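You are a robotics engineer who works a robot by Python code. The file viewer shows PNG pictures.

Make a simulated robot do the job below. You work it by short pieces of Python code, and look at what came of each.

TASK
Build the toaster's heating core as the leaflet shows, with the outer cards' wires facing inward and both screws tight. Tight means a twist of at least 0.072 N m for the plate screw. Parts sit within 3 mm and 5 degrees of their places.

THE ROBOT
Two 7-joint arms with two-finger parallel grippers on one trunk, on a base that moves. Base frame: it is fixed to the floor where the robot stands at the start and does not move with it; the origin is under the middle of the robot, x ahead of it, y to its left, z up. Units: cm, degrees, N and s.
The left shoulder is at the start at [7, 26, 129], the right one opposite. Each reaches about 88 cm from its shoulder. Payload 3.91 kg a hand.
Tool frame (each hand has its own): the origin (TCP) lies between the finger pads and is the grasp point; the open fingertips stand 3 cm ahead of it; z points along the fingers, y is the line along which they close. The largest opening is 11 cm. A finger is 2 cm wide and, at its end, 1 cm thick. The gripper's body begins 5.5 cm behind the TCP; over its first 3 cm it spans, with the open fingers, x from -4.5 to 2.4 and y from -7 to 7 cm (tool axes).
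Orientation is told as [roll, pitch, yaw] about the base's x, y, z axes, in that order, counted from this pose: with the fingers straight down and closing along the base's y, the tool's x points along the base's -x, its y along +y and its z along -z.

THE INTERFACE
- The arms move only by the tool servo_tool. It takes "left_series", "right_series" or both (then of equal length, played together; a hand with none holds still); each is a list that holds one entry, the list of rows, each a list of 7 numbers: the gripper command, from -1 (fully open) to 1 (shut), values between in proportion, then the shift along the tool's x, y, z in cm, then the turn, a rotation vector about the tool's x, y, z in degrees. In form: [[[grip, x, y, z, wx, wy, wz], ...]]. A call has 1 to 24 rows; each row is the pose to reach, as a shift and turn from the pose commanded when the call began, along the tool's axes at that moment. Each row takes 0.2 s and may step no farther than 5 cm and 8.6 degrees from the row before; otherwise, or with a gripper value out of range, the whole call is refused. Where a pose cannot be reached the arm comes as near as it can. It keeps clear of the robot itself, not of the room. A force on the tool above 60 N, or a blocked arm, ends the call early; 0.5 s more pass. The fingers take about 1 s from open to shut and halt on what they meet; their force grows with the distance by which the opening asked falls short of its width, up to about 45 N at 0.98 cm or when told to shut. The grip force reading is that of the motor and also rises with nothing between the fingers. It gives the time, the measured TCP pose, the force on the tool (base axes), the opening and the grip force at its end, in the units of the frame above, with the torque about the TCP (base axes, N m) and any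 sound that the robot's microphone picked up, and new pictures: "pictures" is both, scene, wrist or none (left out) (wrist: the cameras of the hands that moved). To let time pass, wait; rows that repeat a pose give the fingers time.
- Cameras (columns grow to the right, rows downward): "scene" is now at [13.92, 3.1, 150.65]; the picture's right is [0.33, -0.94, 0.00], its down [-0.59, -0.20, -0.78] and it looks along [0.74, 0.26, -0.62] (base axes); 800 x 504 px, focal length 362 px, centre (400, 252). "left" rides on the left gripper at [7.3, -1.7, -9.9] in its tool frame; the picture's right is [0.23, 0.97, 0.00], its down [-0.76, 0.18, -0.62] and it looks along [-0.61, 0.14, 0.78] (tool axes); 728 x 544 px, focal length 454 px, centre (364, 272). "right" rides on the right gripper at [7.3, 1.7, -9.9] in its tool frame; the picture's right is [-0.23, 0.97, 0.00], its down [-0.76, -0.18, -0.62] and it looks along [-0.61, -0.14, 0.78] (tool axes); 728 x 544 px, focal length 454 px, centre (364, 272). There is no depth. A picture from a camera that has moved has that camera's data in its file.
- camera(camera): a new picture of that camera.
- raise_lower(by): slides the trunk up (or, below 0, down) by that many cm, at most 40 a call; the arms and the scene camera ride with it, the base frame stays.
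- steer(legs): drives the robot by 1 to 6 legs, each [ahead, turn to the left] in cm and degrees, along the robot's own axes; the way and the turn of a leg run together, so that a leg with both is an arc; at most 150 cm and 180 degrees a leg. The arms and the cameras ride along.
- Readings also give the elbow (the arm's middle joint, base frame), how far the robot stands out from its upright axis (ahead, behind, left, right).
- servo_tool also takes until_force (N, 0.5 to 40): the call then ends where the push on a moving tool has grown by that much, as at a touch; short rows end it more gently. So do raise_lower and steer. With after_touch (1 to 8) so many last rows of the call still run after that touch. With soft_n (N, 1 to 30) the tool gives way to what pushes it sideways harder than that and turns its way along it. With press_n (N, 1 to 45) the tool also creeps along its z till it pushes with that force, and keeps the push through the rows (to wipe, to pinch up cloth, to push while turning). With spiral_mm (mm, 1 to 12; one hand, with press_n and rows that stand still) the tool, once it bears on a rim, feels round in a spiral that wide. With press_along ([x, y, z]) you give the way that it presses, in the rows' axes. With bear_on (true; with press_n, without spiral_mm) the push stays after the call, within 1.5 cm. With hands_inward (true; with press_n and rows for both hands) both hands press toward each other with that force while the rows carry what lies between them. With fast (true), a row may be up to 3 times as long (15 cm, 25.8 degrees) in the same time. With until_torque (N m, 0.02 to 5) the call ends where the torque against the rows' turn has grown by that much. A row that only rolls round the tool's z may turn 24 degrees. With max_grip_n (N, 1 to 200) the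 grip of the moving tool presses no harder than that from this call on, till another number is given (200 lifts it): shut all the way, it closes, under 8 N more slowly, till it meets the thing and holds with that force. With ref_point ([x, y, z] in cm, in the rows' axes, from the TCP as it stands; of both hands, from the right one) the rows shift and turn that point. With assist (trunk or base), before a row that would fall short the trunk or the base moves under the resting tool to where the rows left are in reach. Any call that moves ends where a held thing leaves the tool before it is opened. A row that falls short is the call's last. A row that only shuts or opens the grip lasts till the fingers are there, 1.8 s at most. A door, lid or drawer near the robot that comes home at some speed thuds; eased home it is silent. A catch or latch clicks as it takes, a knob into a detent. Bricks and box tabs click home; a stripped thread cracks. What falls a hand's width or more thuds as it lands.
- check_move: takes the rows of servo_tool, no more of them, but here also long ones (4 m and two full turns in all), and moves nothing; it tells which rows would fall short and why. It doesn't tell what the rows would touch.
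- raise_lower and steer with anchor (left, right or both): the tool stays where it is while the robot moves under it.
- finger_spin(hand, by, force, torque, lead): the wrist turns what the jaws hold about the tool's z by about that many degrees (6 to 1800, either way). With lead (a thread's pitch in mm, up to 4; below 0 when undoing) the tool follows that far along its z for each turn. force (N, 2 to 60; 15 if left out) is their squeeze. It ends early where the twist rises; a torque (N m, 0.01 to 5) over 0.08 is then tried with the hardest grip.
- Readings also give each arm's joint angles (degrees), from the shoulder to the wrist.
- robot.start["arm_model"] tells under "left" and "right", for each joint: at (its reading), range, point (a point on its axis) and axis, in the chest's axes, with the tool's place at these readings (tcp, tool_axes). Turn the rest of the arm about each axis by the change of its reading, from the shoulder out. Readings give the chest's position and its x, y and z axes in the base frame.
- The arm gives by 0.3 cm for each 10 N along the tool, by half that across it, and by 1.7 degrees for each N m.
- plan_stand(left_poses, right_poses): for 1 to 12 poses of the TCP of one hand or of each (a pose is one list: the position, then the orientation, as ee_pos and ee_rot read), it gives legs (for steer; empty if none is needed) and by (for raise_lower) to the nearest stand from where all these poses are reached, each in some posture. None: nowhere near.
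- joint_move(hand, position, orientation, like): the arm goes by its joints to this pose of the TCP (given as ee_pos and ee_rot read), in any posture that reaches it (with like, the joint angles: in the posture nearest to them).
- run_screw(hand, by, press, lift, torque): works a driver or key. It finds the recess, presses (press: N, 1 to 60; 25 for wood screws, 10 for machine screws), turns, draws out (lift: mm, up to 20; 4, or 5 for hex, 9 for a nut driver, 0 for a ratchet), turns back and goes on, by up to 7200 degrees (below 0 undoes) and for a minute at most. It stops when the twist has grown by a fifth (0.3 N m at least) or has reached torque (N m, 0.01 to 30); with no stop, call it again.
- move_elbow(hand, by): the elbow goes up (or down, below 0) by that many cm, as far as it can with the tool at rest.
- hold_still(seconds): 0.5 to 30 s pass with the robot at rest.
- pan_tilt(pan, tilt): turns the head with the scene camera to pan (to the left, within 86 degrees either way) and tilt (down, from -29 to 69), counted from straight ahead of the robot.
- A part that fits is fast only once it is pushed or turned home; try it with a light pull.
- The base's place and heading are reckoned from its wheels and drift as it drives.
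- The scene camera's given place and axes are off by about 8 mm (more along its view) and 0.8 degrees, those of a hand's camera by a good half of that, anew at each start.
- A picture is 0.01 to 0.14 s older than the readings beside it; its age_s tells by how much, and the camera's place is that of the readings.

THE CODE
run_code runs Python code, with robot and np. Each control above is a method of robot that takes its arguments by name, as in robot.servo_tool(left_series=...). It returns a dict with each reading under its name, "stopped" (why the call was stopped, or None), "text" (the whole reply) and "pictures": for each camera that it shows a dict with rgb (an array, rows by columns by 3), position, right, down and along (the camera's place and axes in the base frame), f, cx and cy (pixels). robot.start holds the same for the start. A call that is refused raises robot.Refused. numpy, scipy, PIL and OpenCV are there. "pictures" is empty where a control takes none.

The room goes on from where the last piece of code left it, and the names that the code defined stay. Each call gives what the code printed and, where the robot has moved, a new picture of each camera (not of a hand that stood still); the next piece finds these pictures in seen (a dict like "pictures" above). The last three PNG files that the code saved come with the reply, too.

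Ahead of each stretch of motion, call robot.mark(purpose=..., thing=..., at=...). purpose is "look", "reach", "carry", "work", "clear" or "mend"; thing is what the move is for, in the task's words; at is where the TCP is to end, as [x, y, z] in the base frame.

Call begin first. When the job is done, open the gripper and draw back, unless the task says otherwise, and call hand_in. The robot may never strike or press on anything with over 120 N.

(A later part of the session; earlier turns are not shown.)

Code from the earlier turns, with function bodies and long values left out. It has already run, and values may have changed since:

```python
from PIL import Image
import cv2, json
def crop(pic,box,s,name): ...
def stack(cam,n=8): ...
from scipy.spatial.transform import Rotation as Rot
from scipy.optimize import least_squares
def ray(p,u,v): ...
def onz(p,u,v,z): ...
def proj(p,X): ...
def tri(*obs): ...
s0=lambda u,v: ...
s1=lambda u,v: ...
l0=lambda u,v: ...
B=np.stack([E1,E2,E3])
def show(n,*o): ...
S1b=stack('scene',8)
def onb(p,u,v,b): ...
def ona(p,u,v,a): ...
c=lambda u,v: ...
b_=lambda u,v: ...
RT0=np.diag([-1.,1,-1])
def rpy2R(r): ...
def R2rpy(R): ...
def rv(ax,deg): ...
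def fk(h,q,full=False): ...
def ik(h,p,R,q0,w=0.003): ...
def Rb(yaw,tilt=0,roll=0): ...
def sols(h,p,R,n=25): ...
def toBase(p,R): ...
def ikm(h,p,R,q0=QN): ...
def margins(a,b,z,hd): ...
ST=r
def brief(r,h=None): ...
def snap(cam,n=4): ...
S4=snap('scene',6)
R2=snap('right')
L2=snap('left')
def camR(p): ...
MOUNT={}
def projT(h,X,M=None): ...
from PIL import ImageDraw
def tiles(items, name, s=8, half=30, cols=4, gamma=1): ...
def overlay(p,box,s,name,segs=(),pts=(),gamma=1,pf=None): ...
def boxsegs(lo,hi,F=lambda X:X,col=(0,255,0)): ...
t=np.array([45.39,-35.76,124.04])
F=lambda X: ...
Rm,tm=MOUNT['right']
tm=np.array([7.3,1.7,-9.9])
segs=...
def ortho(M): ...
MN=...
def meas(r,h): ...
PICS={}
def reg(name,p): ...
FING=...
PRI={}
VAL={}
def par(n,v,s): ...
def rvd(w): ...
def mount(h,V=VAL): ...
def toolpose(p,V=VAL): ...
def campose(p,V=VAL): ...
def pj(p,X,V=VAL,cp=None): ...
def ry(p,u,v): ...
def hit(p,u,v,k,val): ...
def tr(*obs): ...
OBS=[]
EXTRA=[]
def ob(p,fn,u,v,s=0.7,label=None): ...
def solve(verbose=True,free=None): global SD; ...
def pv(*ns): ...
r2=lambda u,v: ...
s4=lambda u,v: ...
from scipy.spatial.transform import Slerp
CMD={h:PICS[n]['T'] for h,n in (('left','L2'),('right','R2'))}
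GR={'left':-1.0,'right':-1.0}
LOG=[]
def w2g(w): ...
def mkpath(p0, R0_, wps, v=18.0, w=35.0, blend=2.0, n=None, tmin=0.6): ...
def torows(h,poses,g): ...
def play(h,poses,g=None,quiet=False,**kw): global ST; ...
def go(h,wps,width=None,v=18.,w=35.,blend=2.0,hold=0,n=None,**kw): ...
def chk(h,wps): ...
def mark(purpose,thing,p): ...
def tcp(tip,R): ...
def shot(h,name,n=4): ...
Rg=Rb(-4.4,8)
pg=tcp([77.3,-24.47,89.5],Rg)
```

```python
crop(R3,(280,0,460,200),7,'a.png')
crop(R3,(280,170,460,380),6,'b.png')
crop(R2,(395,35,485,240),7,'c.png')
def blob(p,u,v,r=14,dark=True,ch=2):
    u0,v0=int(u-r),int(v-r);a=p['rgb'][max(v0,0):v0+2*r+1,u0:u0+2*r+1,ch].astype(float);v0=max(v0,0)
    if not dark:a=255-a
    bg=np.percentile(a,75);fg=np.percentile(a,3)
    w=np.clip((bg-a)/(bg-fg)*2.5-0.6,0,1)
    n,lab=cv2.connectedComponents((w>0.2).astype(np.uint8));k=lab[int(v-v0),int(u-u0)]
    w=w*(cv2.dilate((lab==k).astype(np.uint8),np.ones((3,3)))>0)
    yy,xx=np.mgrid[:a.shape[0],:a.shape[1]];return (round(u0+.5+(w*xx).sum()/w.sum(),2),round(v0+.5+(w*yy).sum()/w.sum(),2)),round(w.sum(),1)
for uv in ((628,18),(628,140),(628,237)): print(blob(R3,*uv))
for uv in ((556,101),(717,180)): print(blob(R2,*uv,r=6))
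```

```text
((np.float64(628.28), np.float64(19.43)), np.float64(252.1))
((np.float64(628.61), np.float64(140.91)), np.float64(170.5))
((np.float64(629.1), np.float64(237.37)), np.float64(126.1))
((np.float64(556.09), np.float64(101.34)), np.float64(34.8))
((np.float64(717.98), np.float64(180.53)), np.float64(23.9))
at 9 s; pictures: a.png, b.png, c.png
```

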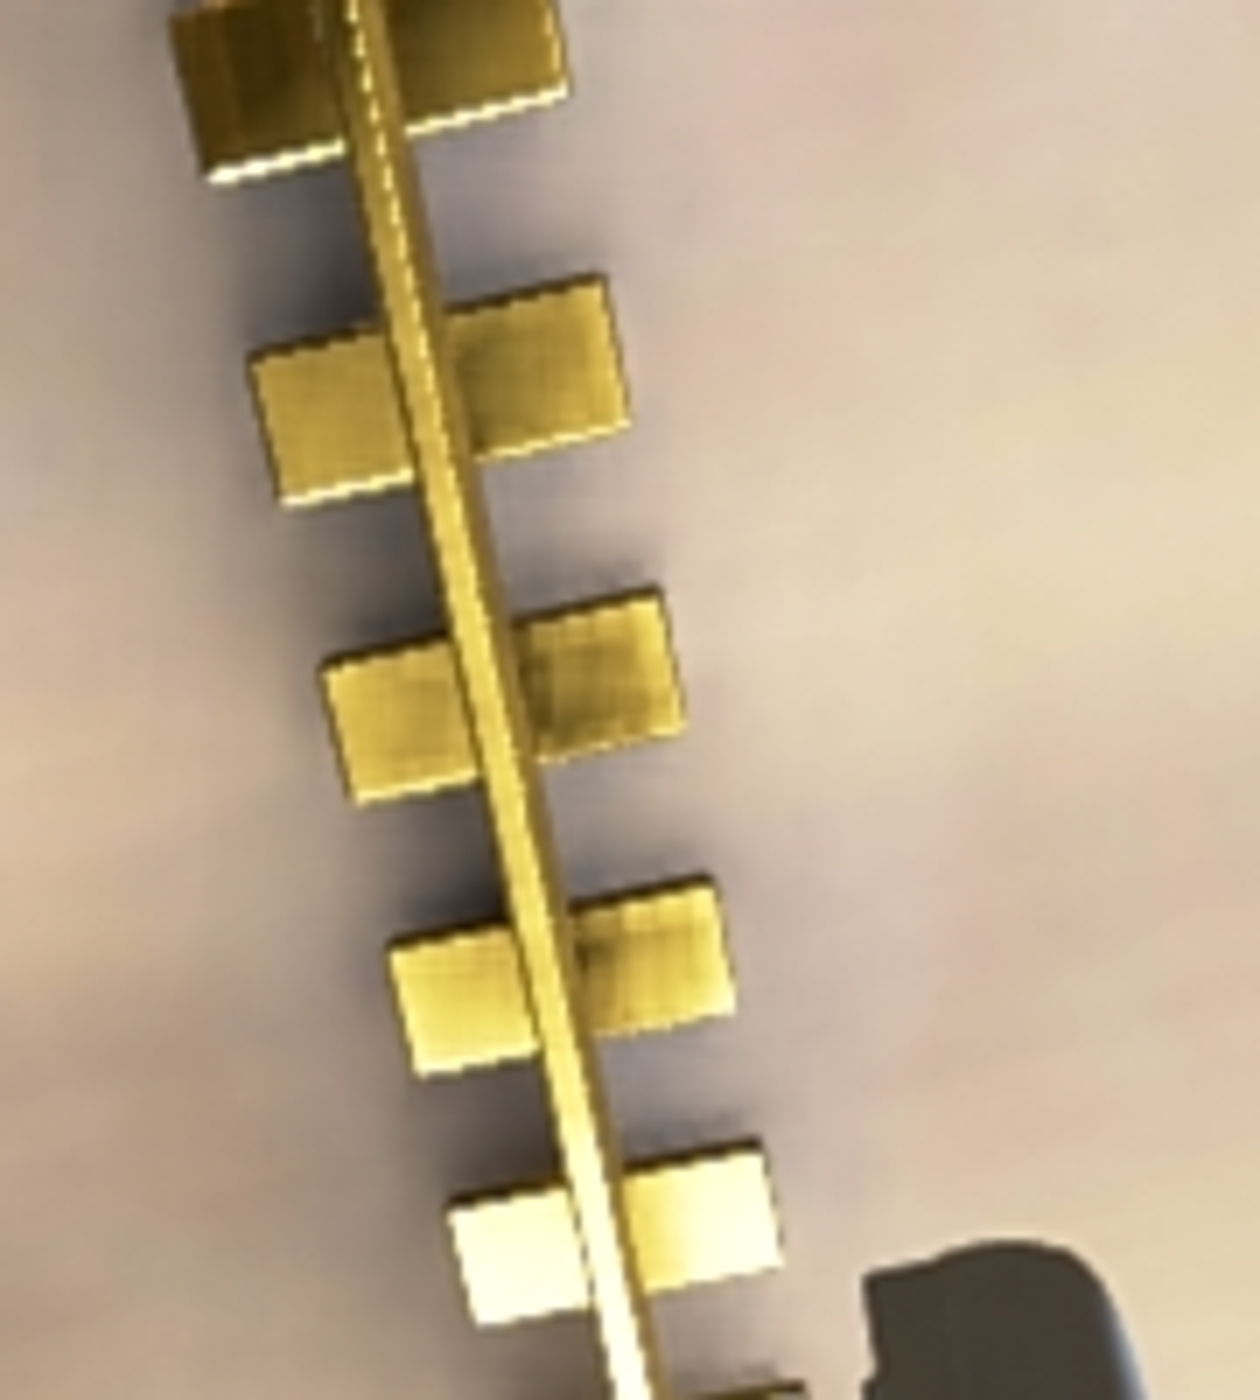

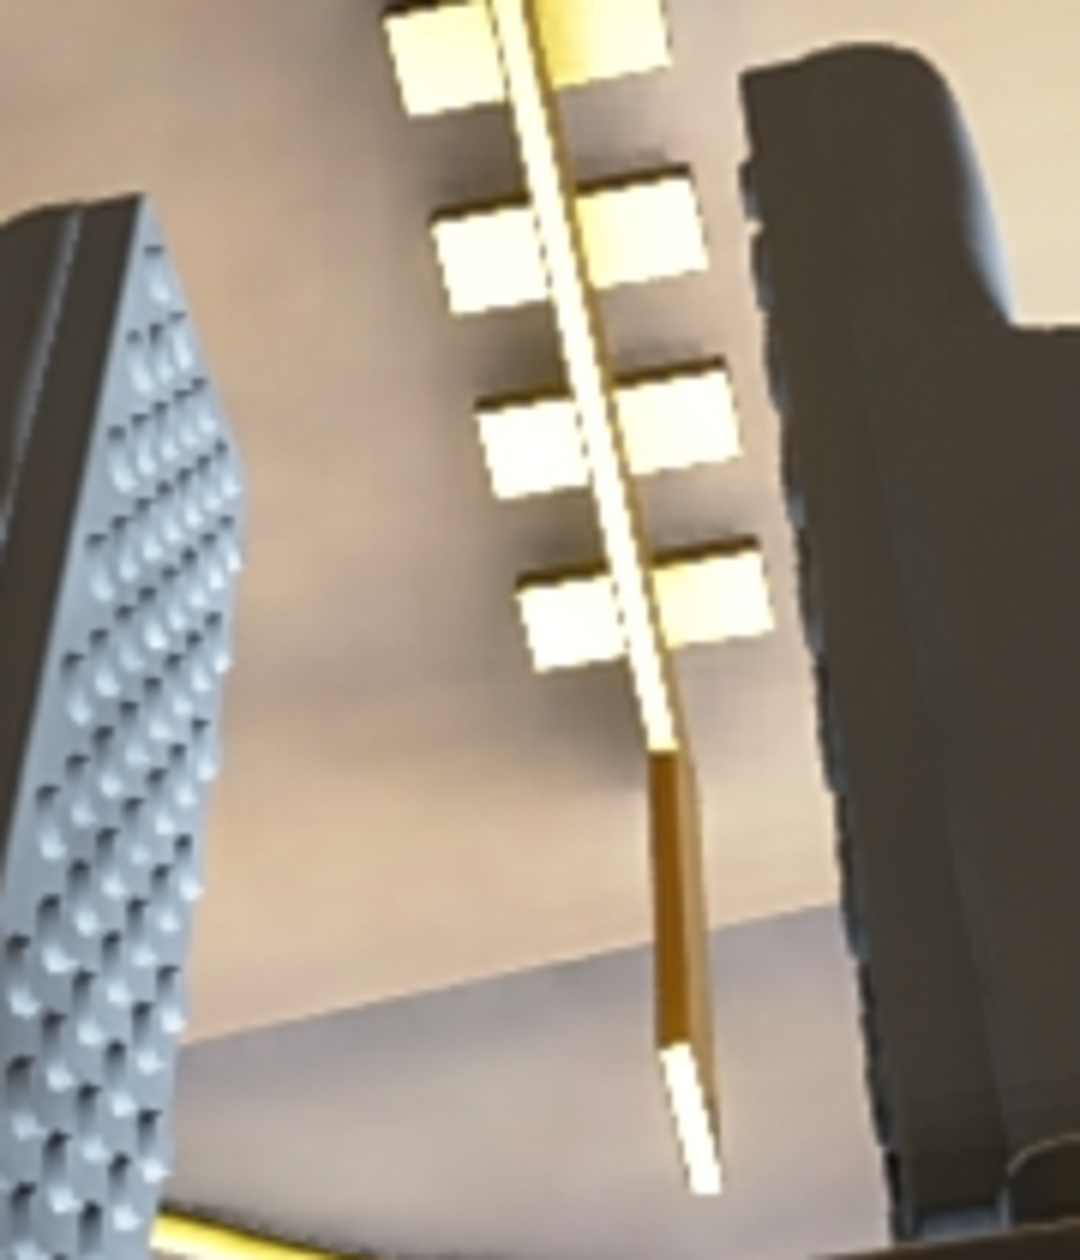

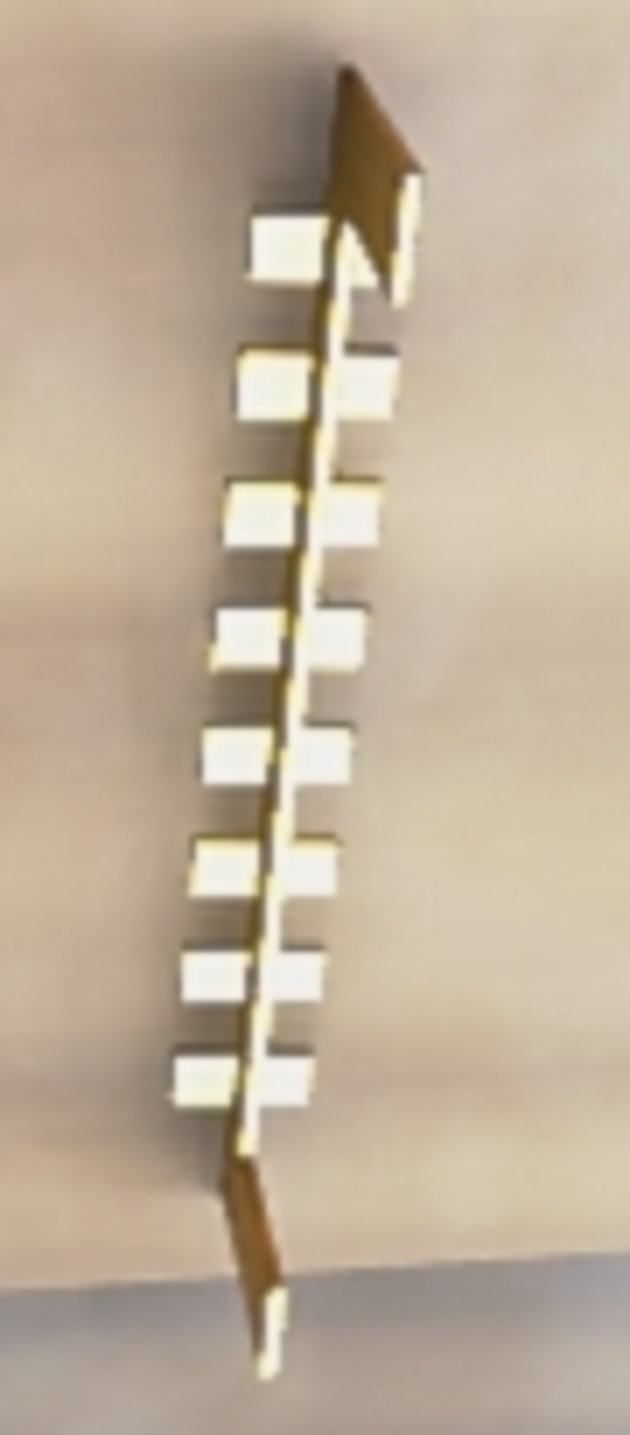

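```python
par('zb',82.5,1.0)
par('lift',[7.5,1.5,5.0,1.2,1.5,1.0,0.8,0.15],[.1,.4,.6,.4,.2,.2,.2,.08]) # Lh, earw, earh, webh, pitch, toothhalf, toothw, toothtop
par('liftR',[77.3,-24.47,-4.4],[2,2,5])
par('plate',[80,-4.6,0],[2,2,3]);par('holes',[4.5,8.95],[.3,.3]);par('pth',0.2,0.1)
par('frame',[65.3,4.7,0],[2,2,2]);par('fH',[13,0.6],[.5,.3])
def pl(P,x,y,z):
    c,s=np.cos(np.radians(P[2])),np.sin(np.radians(P[2]));return np.array([P[0]+c*x-s*y,P[1]+s*x+c*y,z])
def tooth(n,i,sa,sb): return lambda V:pl(V[n],(i-3.5)*V['lift'][4]+sa*V['lift'][6]/2,sb*V['lift'][5],V['zb'][0]+V['lift'][7])
def ear(n,s,inner,lvl): return lambda V:pl(V[n],s*(V['lift'][0]-inner*V['lift'][1]),0,V['zb'][0]+{'top':V['lift'][2],'web':V['lift'][3],'bot':0}[lvl])
def phole(sa,sb): return lambda V:pl(V['plate'],sa*V['holes'][0],sb*V['holes'][1],V['zb'][0]+V['pth'][0])
def fhole(sa,sb,top=0): return lambda V:pl(V['frame'],sa*V['holes'][0],sb*V['holes'][1],V['zb'][0]+V['fH'][0]+top*V['fH'][1])
def O(cv,fn,u,v,s=0.6,l=None):
    p,uu,vv=cv(u,v);ob(p,fn,uu,vv,s,l or (u,v))
ca=lambda u,v:(R3,280+u/7,v/7);cb=lambda u,v:(R3,280+u/6,170+v/6);cc=lambda u,v:(R2,395+u/7,35+v/7)
for cv,i,sa,sb,u,v in [(ca,0,1,-1,208,186),(ca,0,1,1,570,93),(ca,1,1,-1,280,509),(ca,1,1,1,630,425),(ca,1,-1,-1,250,360),(ca,1,-1,1,603,279),(ca,3,1,-1,417,1080),(ca,3,1,1,736,1011),(cb,7,1,-1,536,672),(cb,7,1,1,775,628),(cb,7,-1,-1,516,592),(cb,7,-1,1,757,550),
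   (cc,0,1,-1,249,281),(cc,0,-1,-1,251,217),(cc,1,1,-1,237,420),(cc,1,1,1,393,420),(cc,3,1,-1,213,668),(cc,3,1,1,363,667),(cc,7,1,-1,172,1107),(cc,7,1,1,311,1106)]: O(cv,tooth('liftR',i,sa,sb),u,v)
for cv,s,inn,lv,u,v in [(cb,1,1,'web',662,750),(cb,1,1,'top',675,1045),(cb,1,0,'top',707,1193),(cc,1,1,'web',246,1156),(cc,1,1,'top',275,1289),(cc,1,0,'top',267,1380),(cc,-1,0,'top',411,175),(cc,-1,1,'top',400,305),(cc,-1,0,'bot',347,64),(s4,-1,0,'bot',1241,338),(s4,1,0,'top',1264,90)]: O(cv,ear('liftR',s,inn,lv),u,v,0.7)
for p,sa,sb,u,v in [(R2,-1,-1,556.09,101.34),(R2,1,1,717.98,180.53),(R3,-1,-1,628.28,19.43),(R3,0,-1,628.61,140.91),(R3,1,-1,629.1,237.37)]: ob(p,phole(sa,sb),u,v,0.4,'ph')
for sa,sb,u,v in [(-1,1,772,212),(0,1,780,157),(1,1,788,106),(1,-1,1059,132),(0,-1,1060,186),(-1,-1,1060,242)]: O(s4,phole(sa,sb),u,v,0.5)
for sa,sb,tp,u,v in [(0,1,0,560,187),(0,-1,0,933,227),(-1,1,1,535,256),(1,1,1,579,110),(-1,-1,1,929,299),(1,-1,1,937,147)]: O(s4,fhole(sa,sb,tp),u,v,0.6)
FING+=[('right',(1,-1),3.0,303.8,202.2),('right',(1,1),3.0,403.5,182.3)]
solve();pv('dright','dscene','fing','zb','lift','liftR','plate','holes','pth','frame','fH','eR2','eR3')
```

```text
cost 42.5 dof 116
dright [ 0.051 -0.401  0.161  0.279  0.362 -0.424] +- [0.04 0.05 0.08 0.16 0.15 0.11]
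dscene [ 0.239  0.392 -0.076  0.397  0.391  0.272] +- [0.43 0.43 0.36 0.34 0.33 0.22]
fing [0.976 2.991 0.057] +- [0.01 0.06 0.02]
zb [83.686] +- [0.15]
lift [7.595 1.343 4.838 1.253 1.606 0.98  0.747 0.18 ] +- [0.04 0.04 0.08 0.1  0.01 0.01 0.01 0.07]
liftR [ 76.991 -24.444  -4.955] +- [0.08 0.06 0.15]
plate [79.303 -5.186 -0.22 ] +- [0.1  0.12 0.18]
holes [4.51  8.708] +- [0.03 0.04]
pth [0.185] +- [0.08]
frame [64.387  4.035 -0.221] +- [0.23 0.19 0.37]
fH [13.243  0.549] +- [0.25 0.11]
eR2 [ 0.012  0.023  0.009  0.009 -0.007  0.01 ] +- [0.05 0.05 0.06 0.06 0.06 0.05]
eR3 [-0.008 -0.019 -0.012  0.005  0.012 -0.009] +- [0.05 0.05 0.06 0.06 0.06 0.05]
at 9 s; pictures: none, as the robot has not moved
```

```python
def off(h,k=3):
    L=[l for l in LOG if l[0]==h][-k:];return np.mean([l[2][0]-l[1][0] for l in L],0)
OFFR={'right':np.array([0,-0.02,-0.12]),'left':np.zeros(3)}
Rg=Rb(-5.15,8);tip=np.array([77.0,-24.44,84.3]);pg=tcp(tip,Rg)-OFFR['right']
mark('reach','right lift',pg)
go('right',[(pg,Rg)],width=1.6,v=6)
shot('right','R4');
segs=[(tooth('liftR',i,1,-1)(VAL),tooth('liftR',i,1,1)(VAL)) for i in range(8)]+[(ear('liftR',-1,1,'web')(VAL),ear('liftR',1,1,'web')(VAL))]
overlay(R4,(260,0,470,260),5,'a.png',segs,pf=lambda X:pj(R4,X))
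```

```text
right board pos [ 77.565 -24.572  87.35 ] rpy [ 0.   8.1 -5.2] F [ 0.037 -0.22  -0.6  ] T [-0.003 -0.01  -0.02 ] w 1.58 gf 0.0 q [98.9, 31.7, -122.5, 83.1, -66.8, 18.1, 154.1]
 t 10.4 stopped None chest [17.92, 3.96, 119.91] [0.0002, 0.0001, 1.0] []
  meas-cmd [ 0.149 -0.114 -0.041] [ 0.009  0.1   -0.05 ]
   ["right joints allow a turn about the tool's z of: [20.0, -330.0]"]
R4 cam-cmd [ 0.145  0.075 -0.119] [ 0.001  0.082 -0.035] tcp-cmd [ 0.149 -0.114 -0.041]
at 10 s; pictures: scene, right, a.png
```

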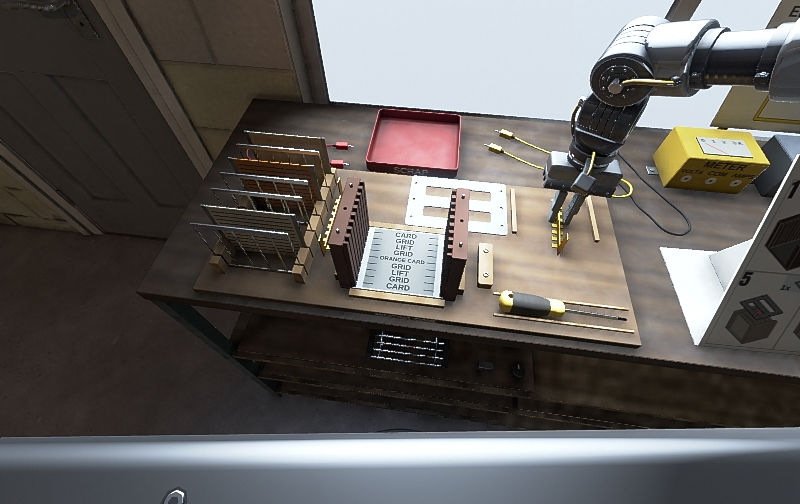

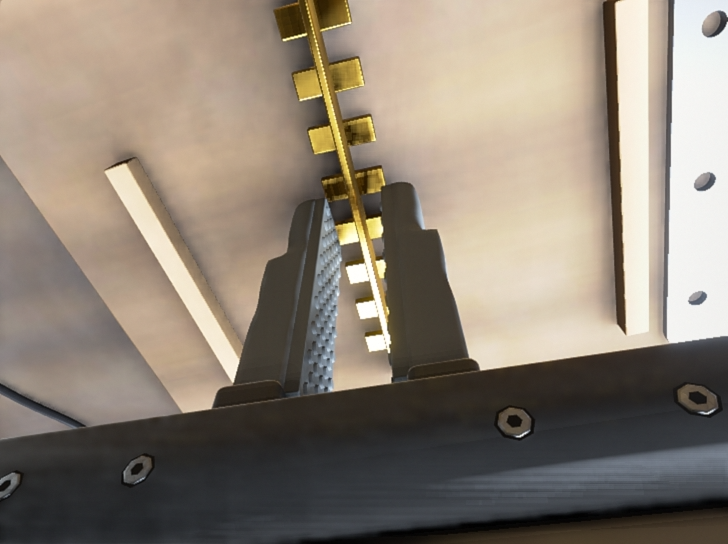

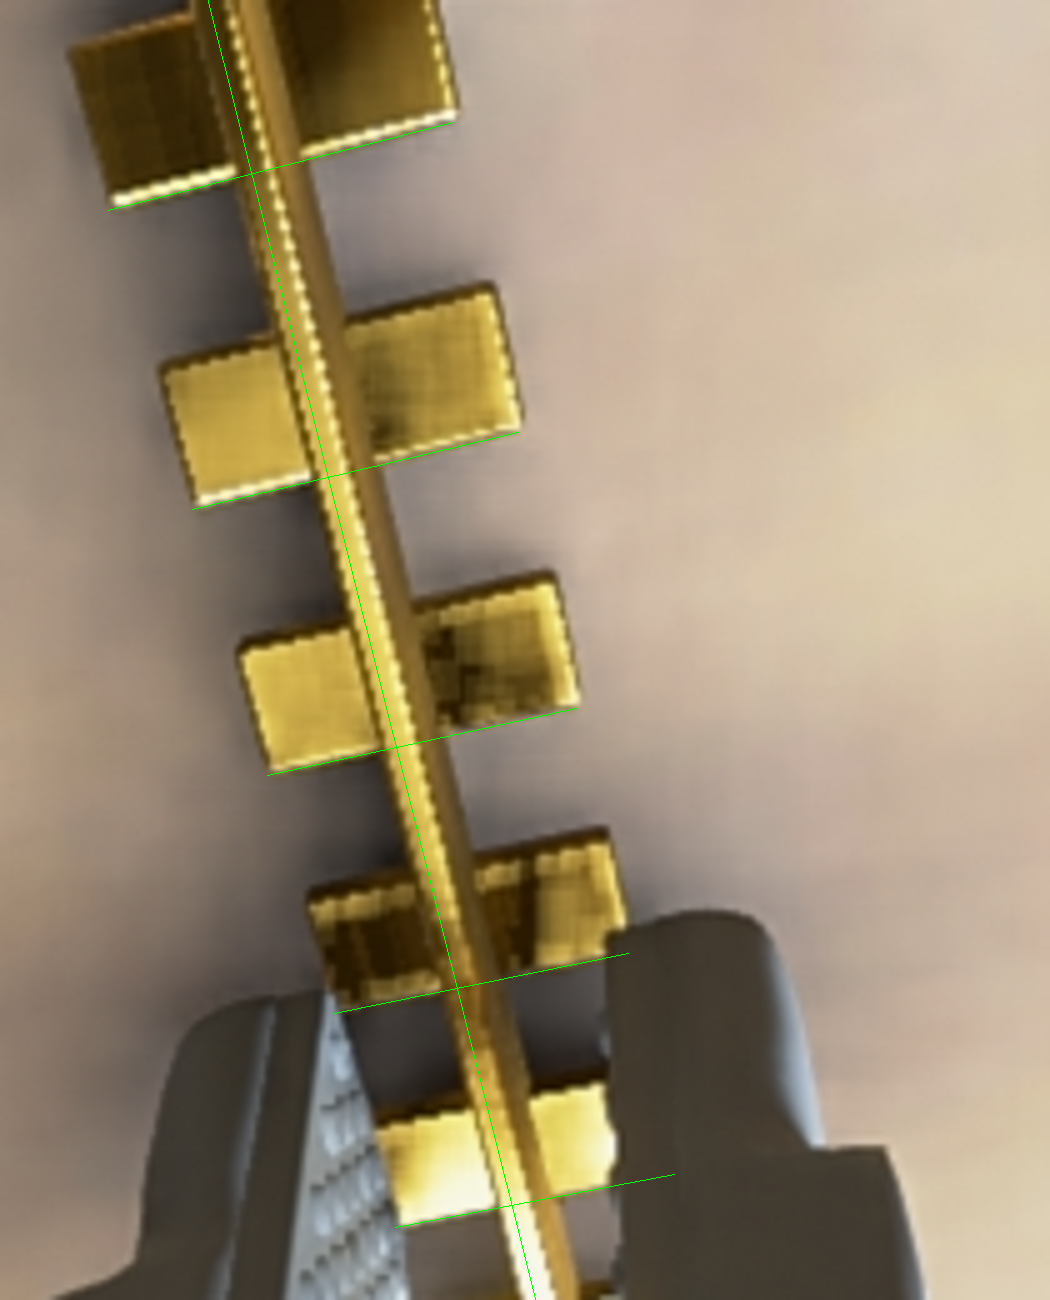

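```python
cd=lambda u,v:(R4,260+u/5,v/5)
for i,sa,sb,u,v in [(0,1,-1,112,208),(0,1,1,460,117),(1,1,-1,198,508),(1,1,1,524,428),(1,-1,-1,160,375),(1,-1,1,494,291),(2,1,-1,272,773),(2,1,1,581,705),(2,-1,-1,237,654),(2,-1,1,555,583),(4,1,-1,398,1226)]: O(cd,tooth('liftR',i,sa,sb),u,v)
for sa,uv in ((0,(705,181)),(1,(697,298))):
    c_,a_=blob(R4,*uv,r=16);print(c_,a_);ob(R4,phole(sa,-1),*c_,0.5,'ph')
FING+=[('right',(1,-1),1.58,260+331/5,990/5),('right',(1,1),1.58,260+606/5,932/5)]
solve();pv('dright','fing','zb','lift','liftR','plate','holes','frame','fH','eR4')
t,R=toolpose(R4);print('tip',t+3*R[:,2],R2rpy(R), 'tool-cmd',t-CMD['right'][0])
```

```text
(np.float64(705.17), np.float64(182.12)) 284.7
(np.float64(697.85), np.float64(298.39)) 189.4
cost 47.5 dof 146
dright [ 0.038 -0.392  0.123  0.296  0.398 -0.42 ] +- [0.04 0.05 0.07 0.13 0.13 0.11]
fing [0.978 2.993 0.071] +- [0.01 0.06 0.01]
zb [83.739] +- [0.13]
lift [7.594 1.343 4.83  1.245 1.605 0.981 0.74  0.17 ] +- [0.04 0.04 0.08 0.1  0.01 0.01 0.01 0.07]
liftR [ 76.969 -24.426  -4.949] +- [0.06 0.04 0.14]
plate [79.271 -5.178 -0.208] +- [0.08 0.09 0.17]
holes [4.508 8.705] +- [0.03 0.04]
frame [64.368  4.036 -0.221] +- [0.23 0.17 0.36]
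fH [13.241  0.548] +- [0.25 0.11]
eR4 [ 0.    -0.016 -0.012 -0.007  0.004  0.01 ] +- [0.04 0.04 0.05 0.06 0.06 0.05]
tip [ 77.143 -24.455  84.329] [-0.011  8.095 -5.185] tool-cmd [ 0.147 -0.035 -0.092]
at 10 s; pictures: none, as the robot has not moved
```

```python
p,R=CMD['right'];p=p+[-0.08,0.02,-0.1]
mark('reach','right lift',p)
r=play('right',[(p,R)]*3,g=1.0)
shot('right','R5')
print(r['right_width'])
crop(R5,(260,0,470,400),3,'a.png')
```

```text
right board pos [ 77.394 -24.446  87.29 ] rpy [ 0.   8.1 -5.2] F [-0.279 -0.228  0.1  ] T [-0.005 -0.051  0.   ] w 0.13 gf 45.2 q [98.9, 31.7, -122.4, 83.4, -66.8, 17.9, 154.4]
 t 11.0 stopped None chest [17.92, 3.96, 119.91] [0.0001, 0.0001, 1.0] []
  meas-cmd [ 0.059 -0.009 -0.001] [ 0.009  0.1   -0.05 ]
   ["right joints allow a turn about the tool's z of: [20.0, -330.0]"]
R5 cam-cmd [-0.03  -0.009  0.039] [ 0.008  0.106 -0.087] tcp-cmd [ 0.059 -0.009 -0.001]
0.13
at 11 s; pictures: scene, right, a.png
```

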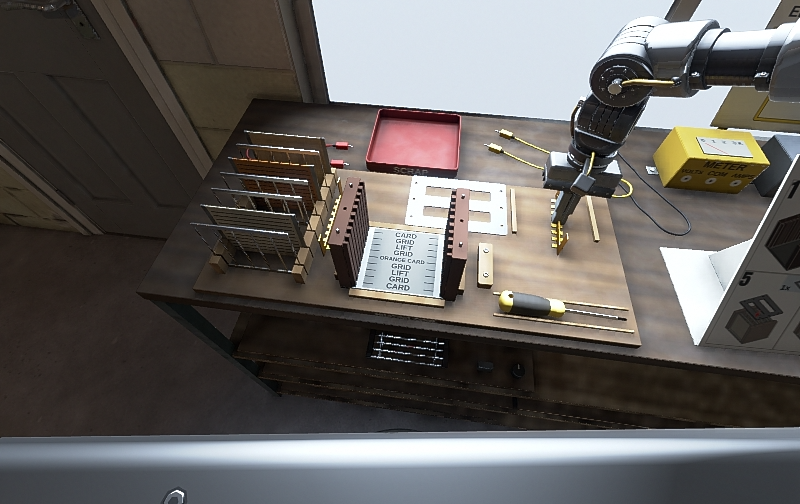

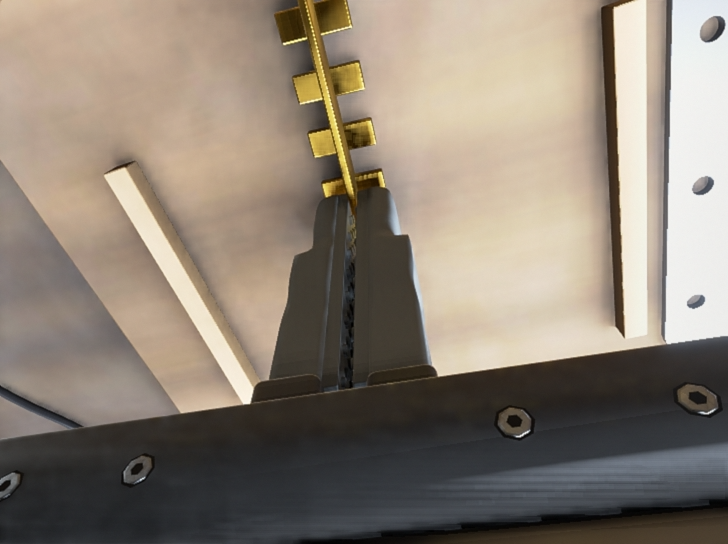

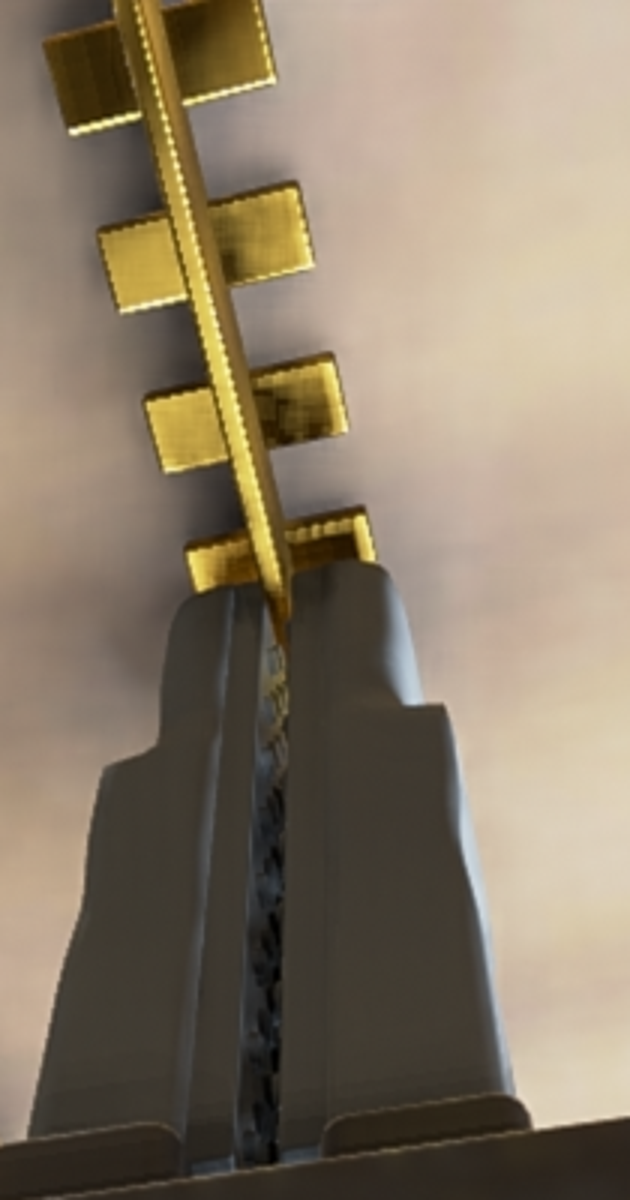

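```python
R1_=Rb(-4.9,8);R2_=Rb(50,8);R3_=Rb(89.8,8)
pe=tcp([67.2,-3.5,102],R3_)
mark('carry','right lift',pe)
go('right',[(CMD['right'][0]+[0,0,5],CMD['right'][1]),(tcp([71.5,-17,102],R2_),R2_),(pe,R3_)],v=16,w=38,blend=4)
shot('right','R6');
```

```text
right board pos [ 67.405  -3.113 104.97 ] rpy [-0.1  7.9 89.8] F [ 0.125  0.066 -1.1  ] T [-0.032 -0.001 -0.01 ] w 0.13 gf 44.9 q [122.8, 4.6, -116.3, 102.2, -69.0, 29.1, 101.3]
 t 15.4 stopped None chest [17.92, 4.05, 119.98] [0.0, 0.0003, 1.0] []
  meas-cmd [ 0.204 -0.031 -0.001] [ 0.1   -0.099  0.014]
   ["right joints allow a turn about the tool's z of: [70.0, -280.0]"]
R6 cam-cmd [ 0.096 -0.025 -0.008] [ 0.116 -0.015 -0.024] tcp-cmd [ 0.204 -0.031 -0.001]
at 15 s; pictures: scene, right
```

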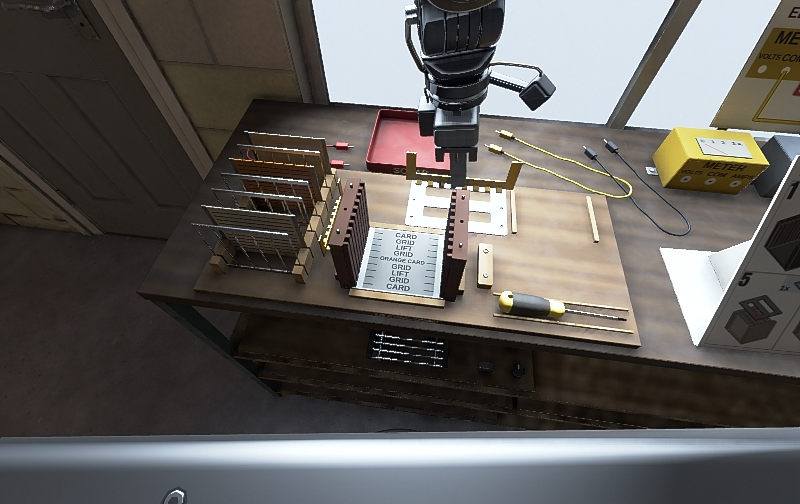

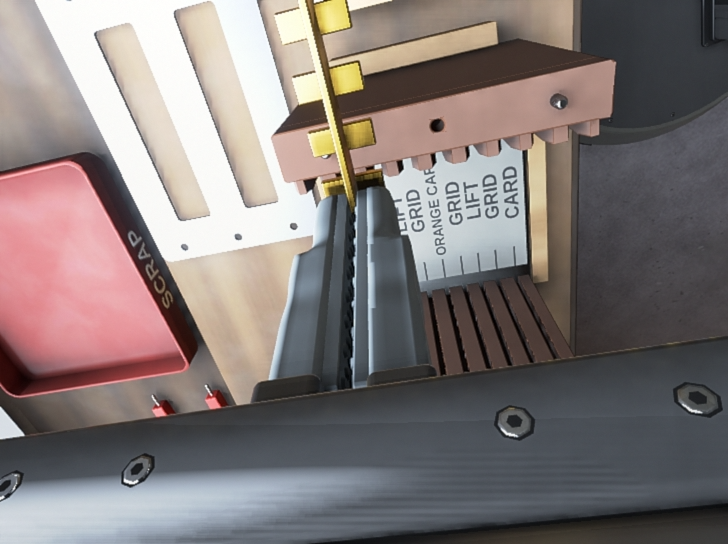

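```python
crop(R6,(380,30,630,200),6,'a.png')
crop(R6,(380,190,600,390),6,'b.png')
crop(R6,(160,90,400,270),6,'c.png')
for uv,r_ in (((437,125),12),((185,247),7),((238,236),7),((293,226),7)): print(blob(R6,*uv,r=r_,ch=0))
```

```text
((np.float64(436.94), np.float64(125.58)), np.float64(151.8))
((np.float64(184.61), np.float64(247.22)), np.float64(36.8))
((np.float64(238.27), np.float64(237.02)), np.float64(38.7))
((np.float64(293.73), np.float64(226.38)), np.float64(43.6))
at 15 s; pictures: a.png, b.png, c.png
```

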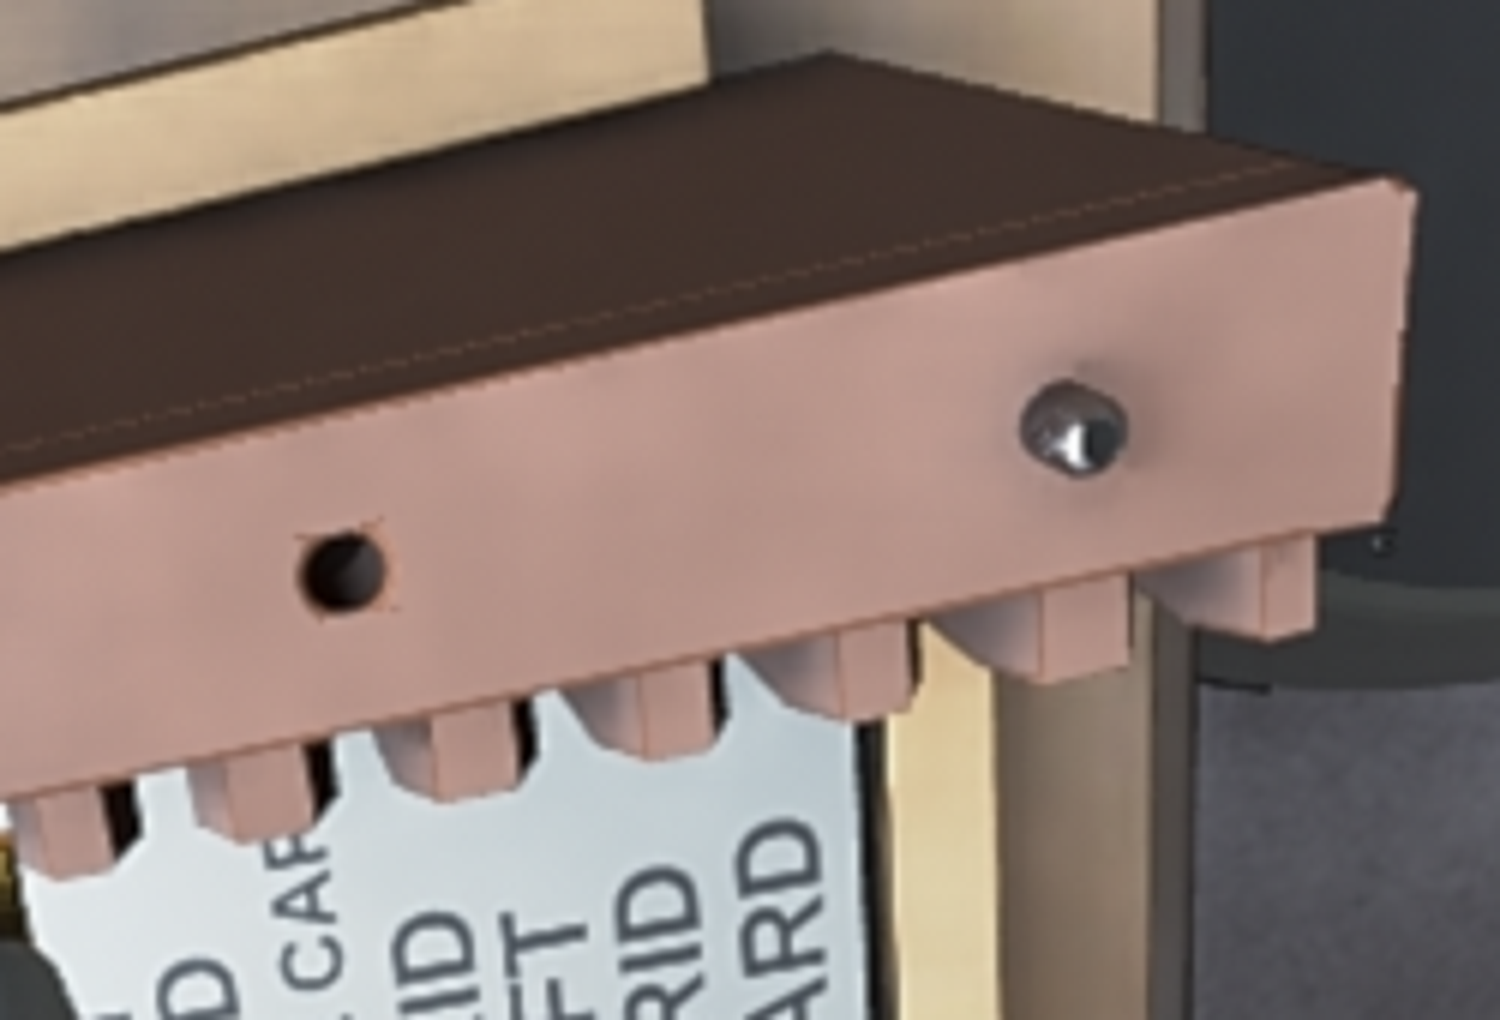

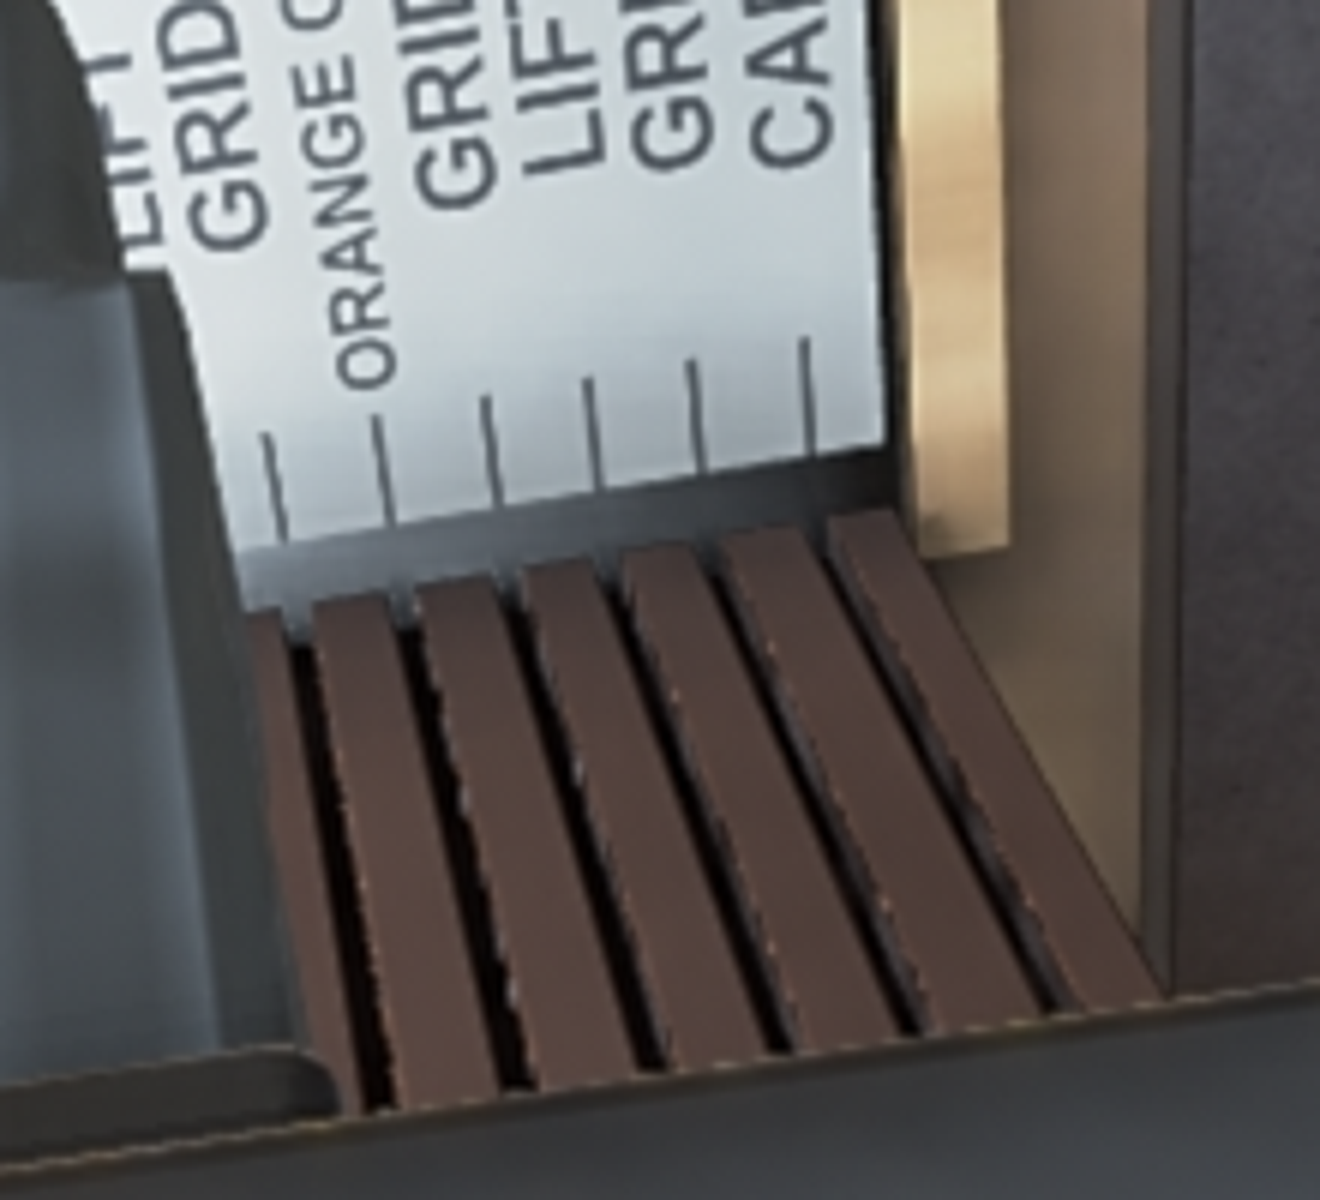

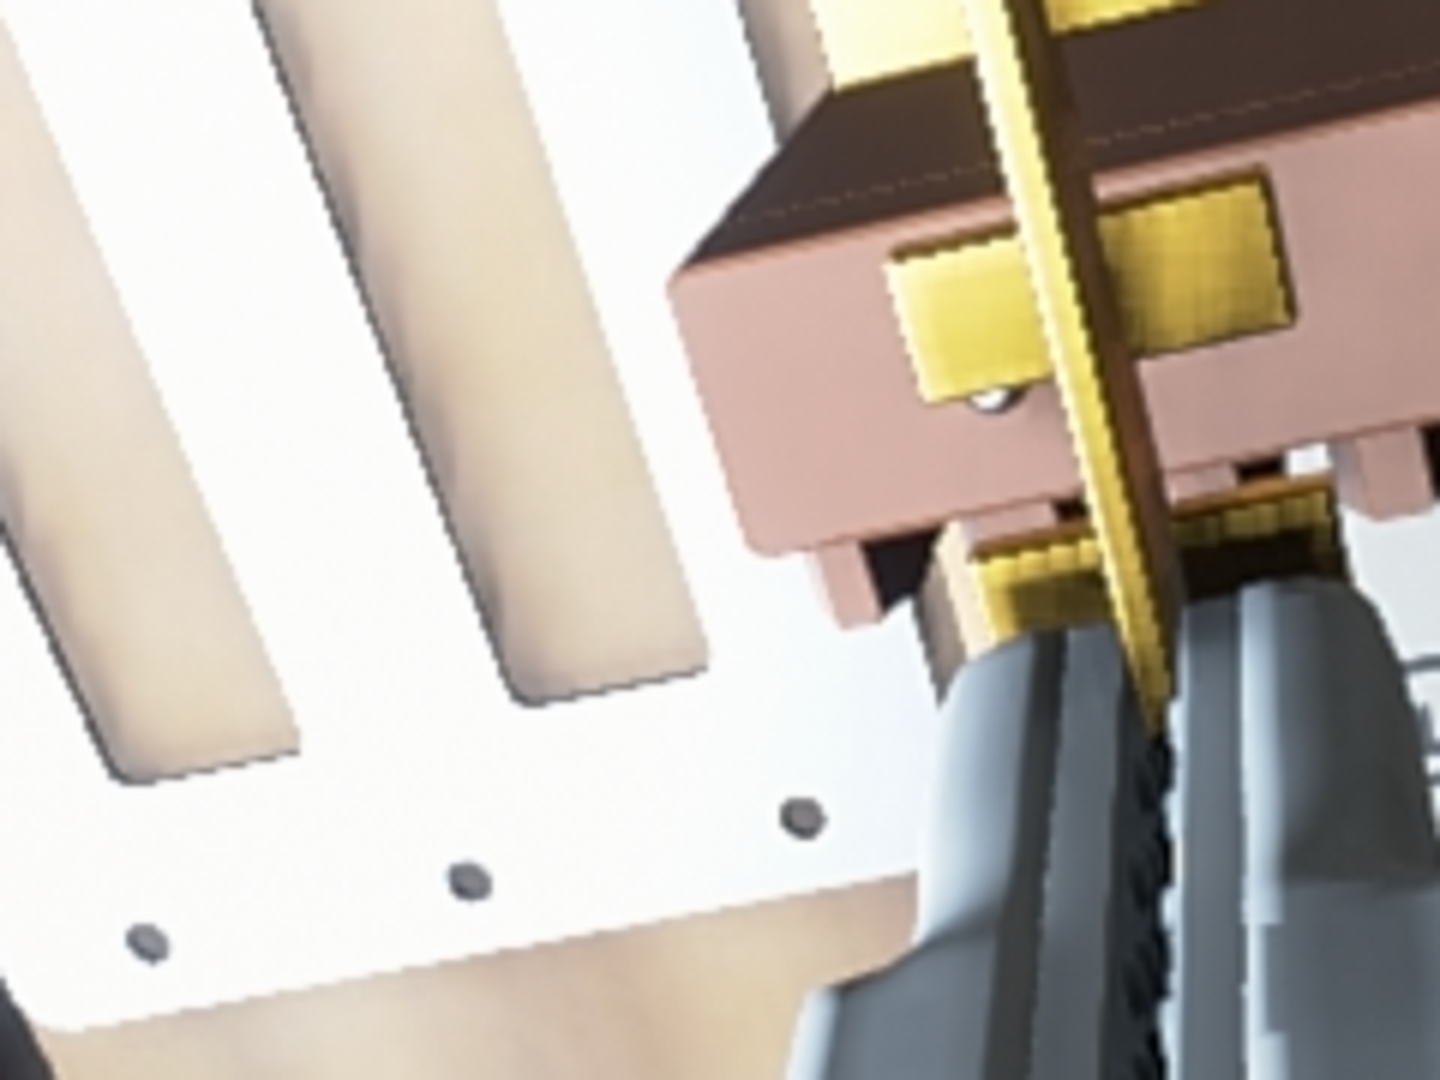

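```python
par('gv',[1.4,2.75,4.1,5.5],.3);par('fd',[7.75,7.15,9.7,6.6,0.2,0.3,0.45],[.3,.3,.3,.3,.2,.25,.2]) # wall inner, rib tip, outer, half depth, rib top below wall top, floor, half mouth
par('tick',[4.5,6.3],1)
def ga(k,V=VAL): return 0. if k==0 else np.sign(k)*V['gv'][abs(k)-1]
ztop=lambda V=VAL:V['zb'][0]+V['fH'][0]
def mouth(k,s,sb): return lambda V:pl(V['frame'],ga(k,V)+s*V['fd'][6],sb*V['fd'][1],ztop(V)-V['fd'][4])
def gbot(k,sb): return lambda V:pl(V['frame'],ga(k,V),sb*V['fd'][1],V['zb'][0]+V['fd'][5])
def tick(k,sb,i): return lambda V:pl(V['frame'],ga(k,V),sb*V['tick'][i],V['zb'][0]+V['fd'][5]+0.02)
def wc(sa,sb,outer,top=1): return lambda V:pl(V['frame'],sa*V['fd'][3],sb*V['fd'][2 if outer else 0],V['zb'][0]+top*V['fH'][0])
ca=lambda u,v:(R6,380+u/6,30+v/6);cb=lambda u,v:(R6,380+u/6,190+v/6);cc=lambda u,v:(R6,160+u/6,90+v/6)
ob(R6,fhole(0,-1),436.94,125.58,0.4,'fh');O(ca,fhole(-1,-1,1),1085,440,1.5)
for sa,u,v in ((1,184.61,247.22),(0,238.27,237.02),(-1,293.73,226.38)): ob(R6,phole(sa,1),u,v,0.4,'ph')
for k,s,u,v in [(1,1,113,870),(1,-1,235,842),(0,1,313,826),(0,-1,440,802),(-1,1,521,788),(-1,-1,646,760),(-2,1,716,750),(-2,-1,843,721),(-3,1,910,708),(-3,-1,1043,682),(-4,1,1128,665),(-4,-1,1265,640),(2,-1,47,881)]: O(ca,mouth(k,s,-1),u,v,0.7)
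O(cc,mouth(4,1,-1),882,622,0.7)
O(ca,wc(-1,-1,1),1420,172,1);O(ca,wc(-1,-1,0),1392,522,1);O(cc,wc(1,-1,1),663,274,1);O(cc,wc(1,-1,0),748,562,1);O(ca,wc(-1,-1,1,0),833,46,1.2)
for k,a,b,c_ in [(1,(266,433),(286,541),(296,604)),(0,(377,415),(393,524),(402,590)),(-1,(486,396),(500,506),(506,572)),(-2,(588,377),(601,490),(606,553)),(-3,(691,359),(703,473),(704,538)),(-4,(804,337),(812,456),(813,521))]:
    O(cb,tick(k,1,0),*a,0.5);O(cb,tick(k,1,1),*b,0.5);O(cb,gbot(k,1),*c_,0.6)
for fn,u,v in [(wc(-1,1,1),508,301),(wc(-1,1,0),553,305),(wc(-1,-1,1),949,349),(wc(-1,-1,0),902,345),(wc(1,-1,1),959,126),(wc(1,1,1),569,87),(wc(-1,-1,1,0),909,484),(wc(-1,1,1,0),546,438)]: O(s4,fn,u,v,0.8)
solve();pv('dright','fing','zb','gv','fd','tick','plate','holes','frame','fH','eR6');print(ztop())
```

```text
cost 76.6 dof 246
dright [ 0.033 -0.364  0.138  0.404  0.407 -0.365] +- [0.03 0.05 0.07 0.11 0.1  0.09]
fing [0.977 2.991 0.068] +- [0.01 0.06 0.01]
zb [83.804] +- [0.12]
gv [1.406 2.714 4.003 5.404] +- [0.01 0.02 0.02 0.03]
fd [7.685 7.082 9.744 6.608 0.036 0.735 0.427] +- [0.04 0.03 0.04 0.04 0.08 0.1  0.01]
tick [4.366 6.063] +- [0.03 0.04]
plate [79.316 -5.125 -0.364] +- [0.06 0.06 0.13]
holes [4.512 8.746] +- [0.02 0.03]
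frame [64.179  4.056 -0.292] +- [0.06 0.08 0.14]
fH [13.248  0.595] +- [0.1  0.07]
eR6 [-0.021  0.013 -0.058 -0.024 -0.004  0.013] +- [0.05 0.05 0.05 0.06 0.05 0.06]
97.05207950777465
at 15 s; pictures: none, as the robot has not moved
```

```python
par('liftR2',VAL['liftR'].copy(),[.03,.2,1])
ce=lambda u,v:(R5,260+u/3,v/3)
for i,sa,sb,u,v in [(0,1,-1,70,137),(0,1,1,278,82),(1,1,-1,120,314),(1,1,1,316,266),(1,-1,-1,97,234),(1,-1,1,298,185),(2,1,-1,165,473),(2,1,1,349,432),(2,-1,-1,144,402),(2,-1,1,333,358)]: O(ce,tooth('liftR2',i,sa,sb),u,v,0.7)
for sa,uv in ((0,(703,185)),(1,(696,301))):
    c_,a_=blob(R5,*uv,r=16);ob(R5,phole(sa,-1),*c_,0.5,'ph')
solve();pv('liftR','liftR2','eR5')
t,R=toolpose(R5);P_=VAL['liftR2'];Ro=rv([0,0,1],P_[2]);o=np.array([P_[0],P_[1],VAL['zb'][0]])
HELD=(R.T@(o-t),R.T@Ro);print(HELD[0],Rot.from_matrix(HELD[1].T@Rb(0,8).T).as_rotvec(degrees=True))
def tool4(o,Ro,H=None):
    H=H or HELD;R=Ro@H[1].T;return np.array(o)-R@H[0],R
for n in ('R3','R4','R5','R6'):
    p=PICS[n];t,R=toolpose(p);print(n,t-p['Tcmd'][0],np.degrees(Rot.from_matrix(R@p['Tcmd'][1].T).as_rotvec()))
```

```text
cost 83.1 dof 270
liftR [ 76.98  -24.425  -5.003] +- [0.03 0.03 0.13]
liftR2 [ 76.933 -24.394  -4.966] +- [0.03 0.04 0.26]
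eR5 [ 0.076  0.003 -0.005 -0.005  0.002  0.007] +- [0.03 0.04 0.04 0.06 0.06 0.06]
[-0.009  0.005  3.576] [-0.005  0.105 -0.246]
R3 [-0.008 -0.026 -0.135] [ 0.022 -0.064  0.204]
R4 [ 0.145 -0.031 -0.087] [-0.002  0.094 -0.044]
R5 [ 0.09  -0.006  0.014] [ 0.004  0.105 -0.061]
R6 [ 0.135 -0.017 -0.061] [ 0.083 -0.061  0.007]
at 15 s; pictures: none, as the robot has not moved
```

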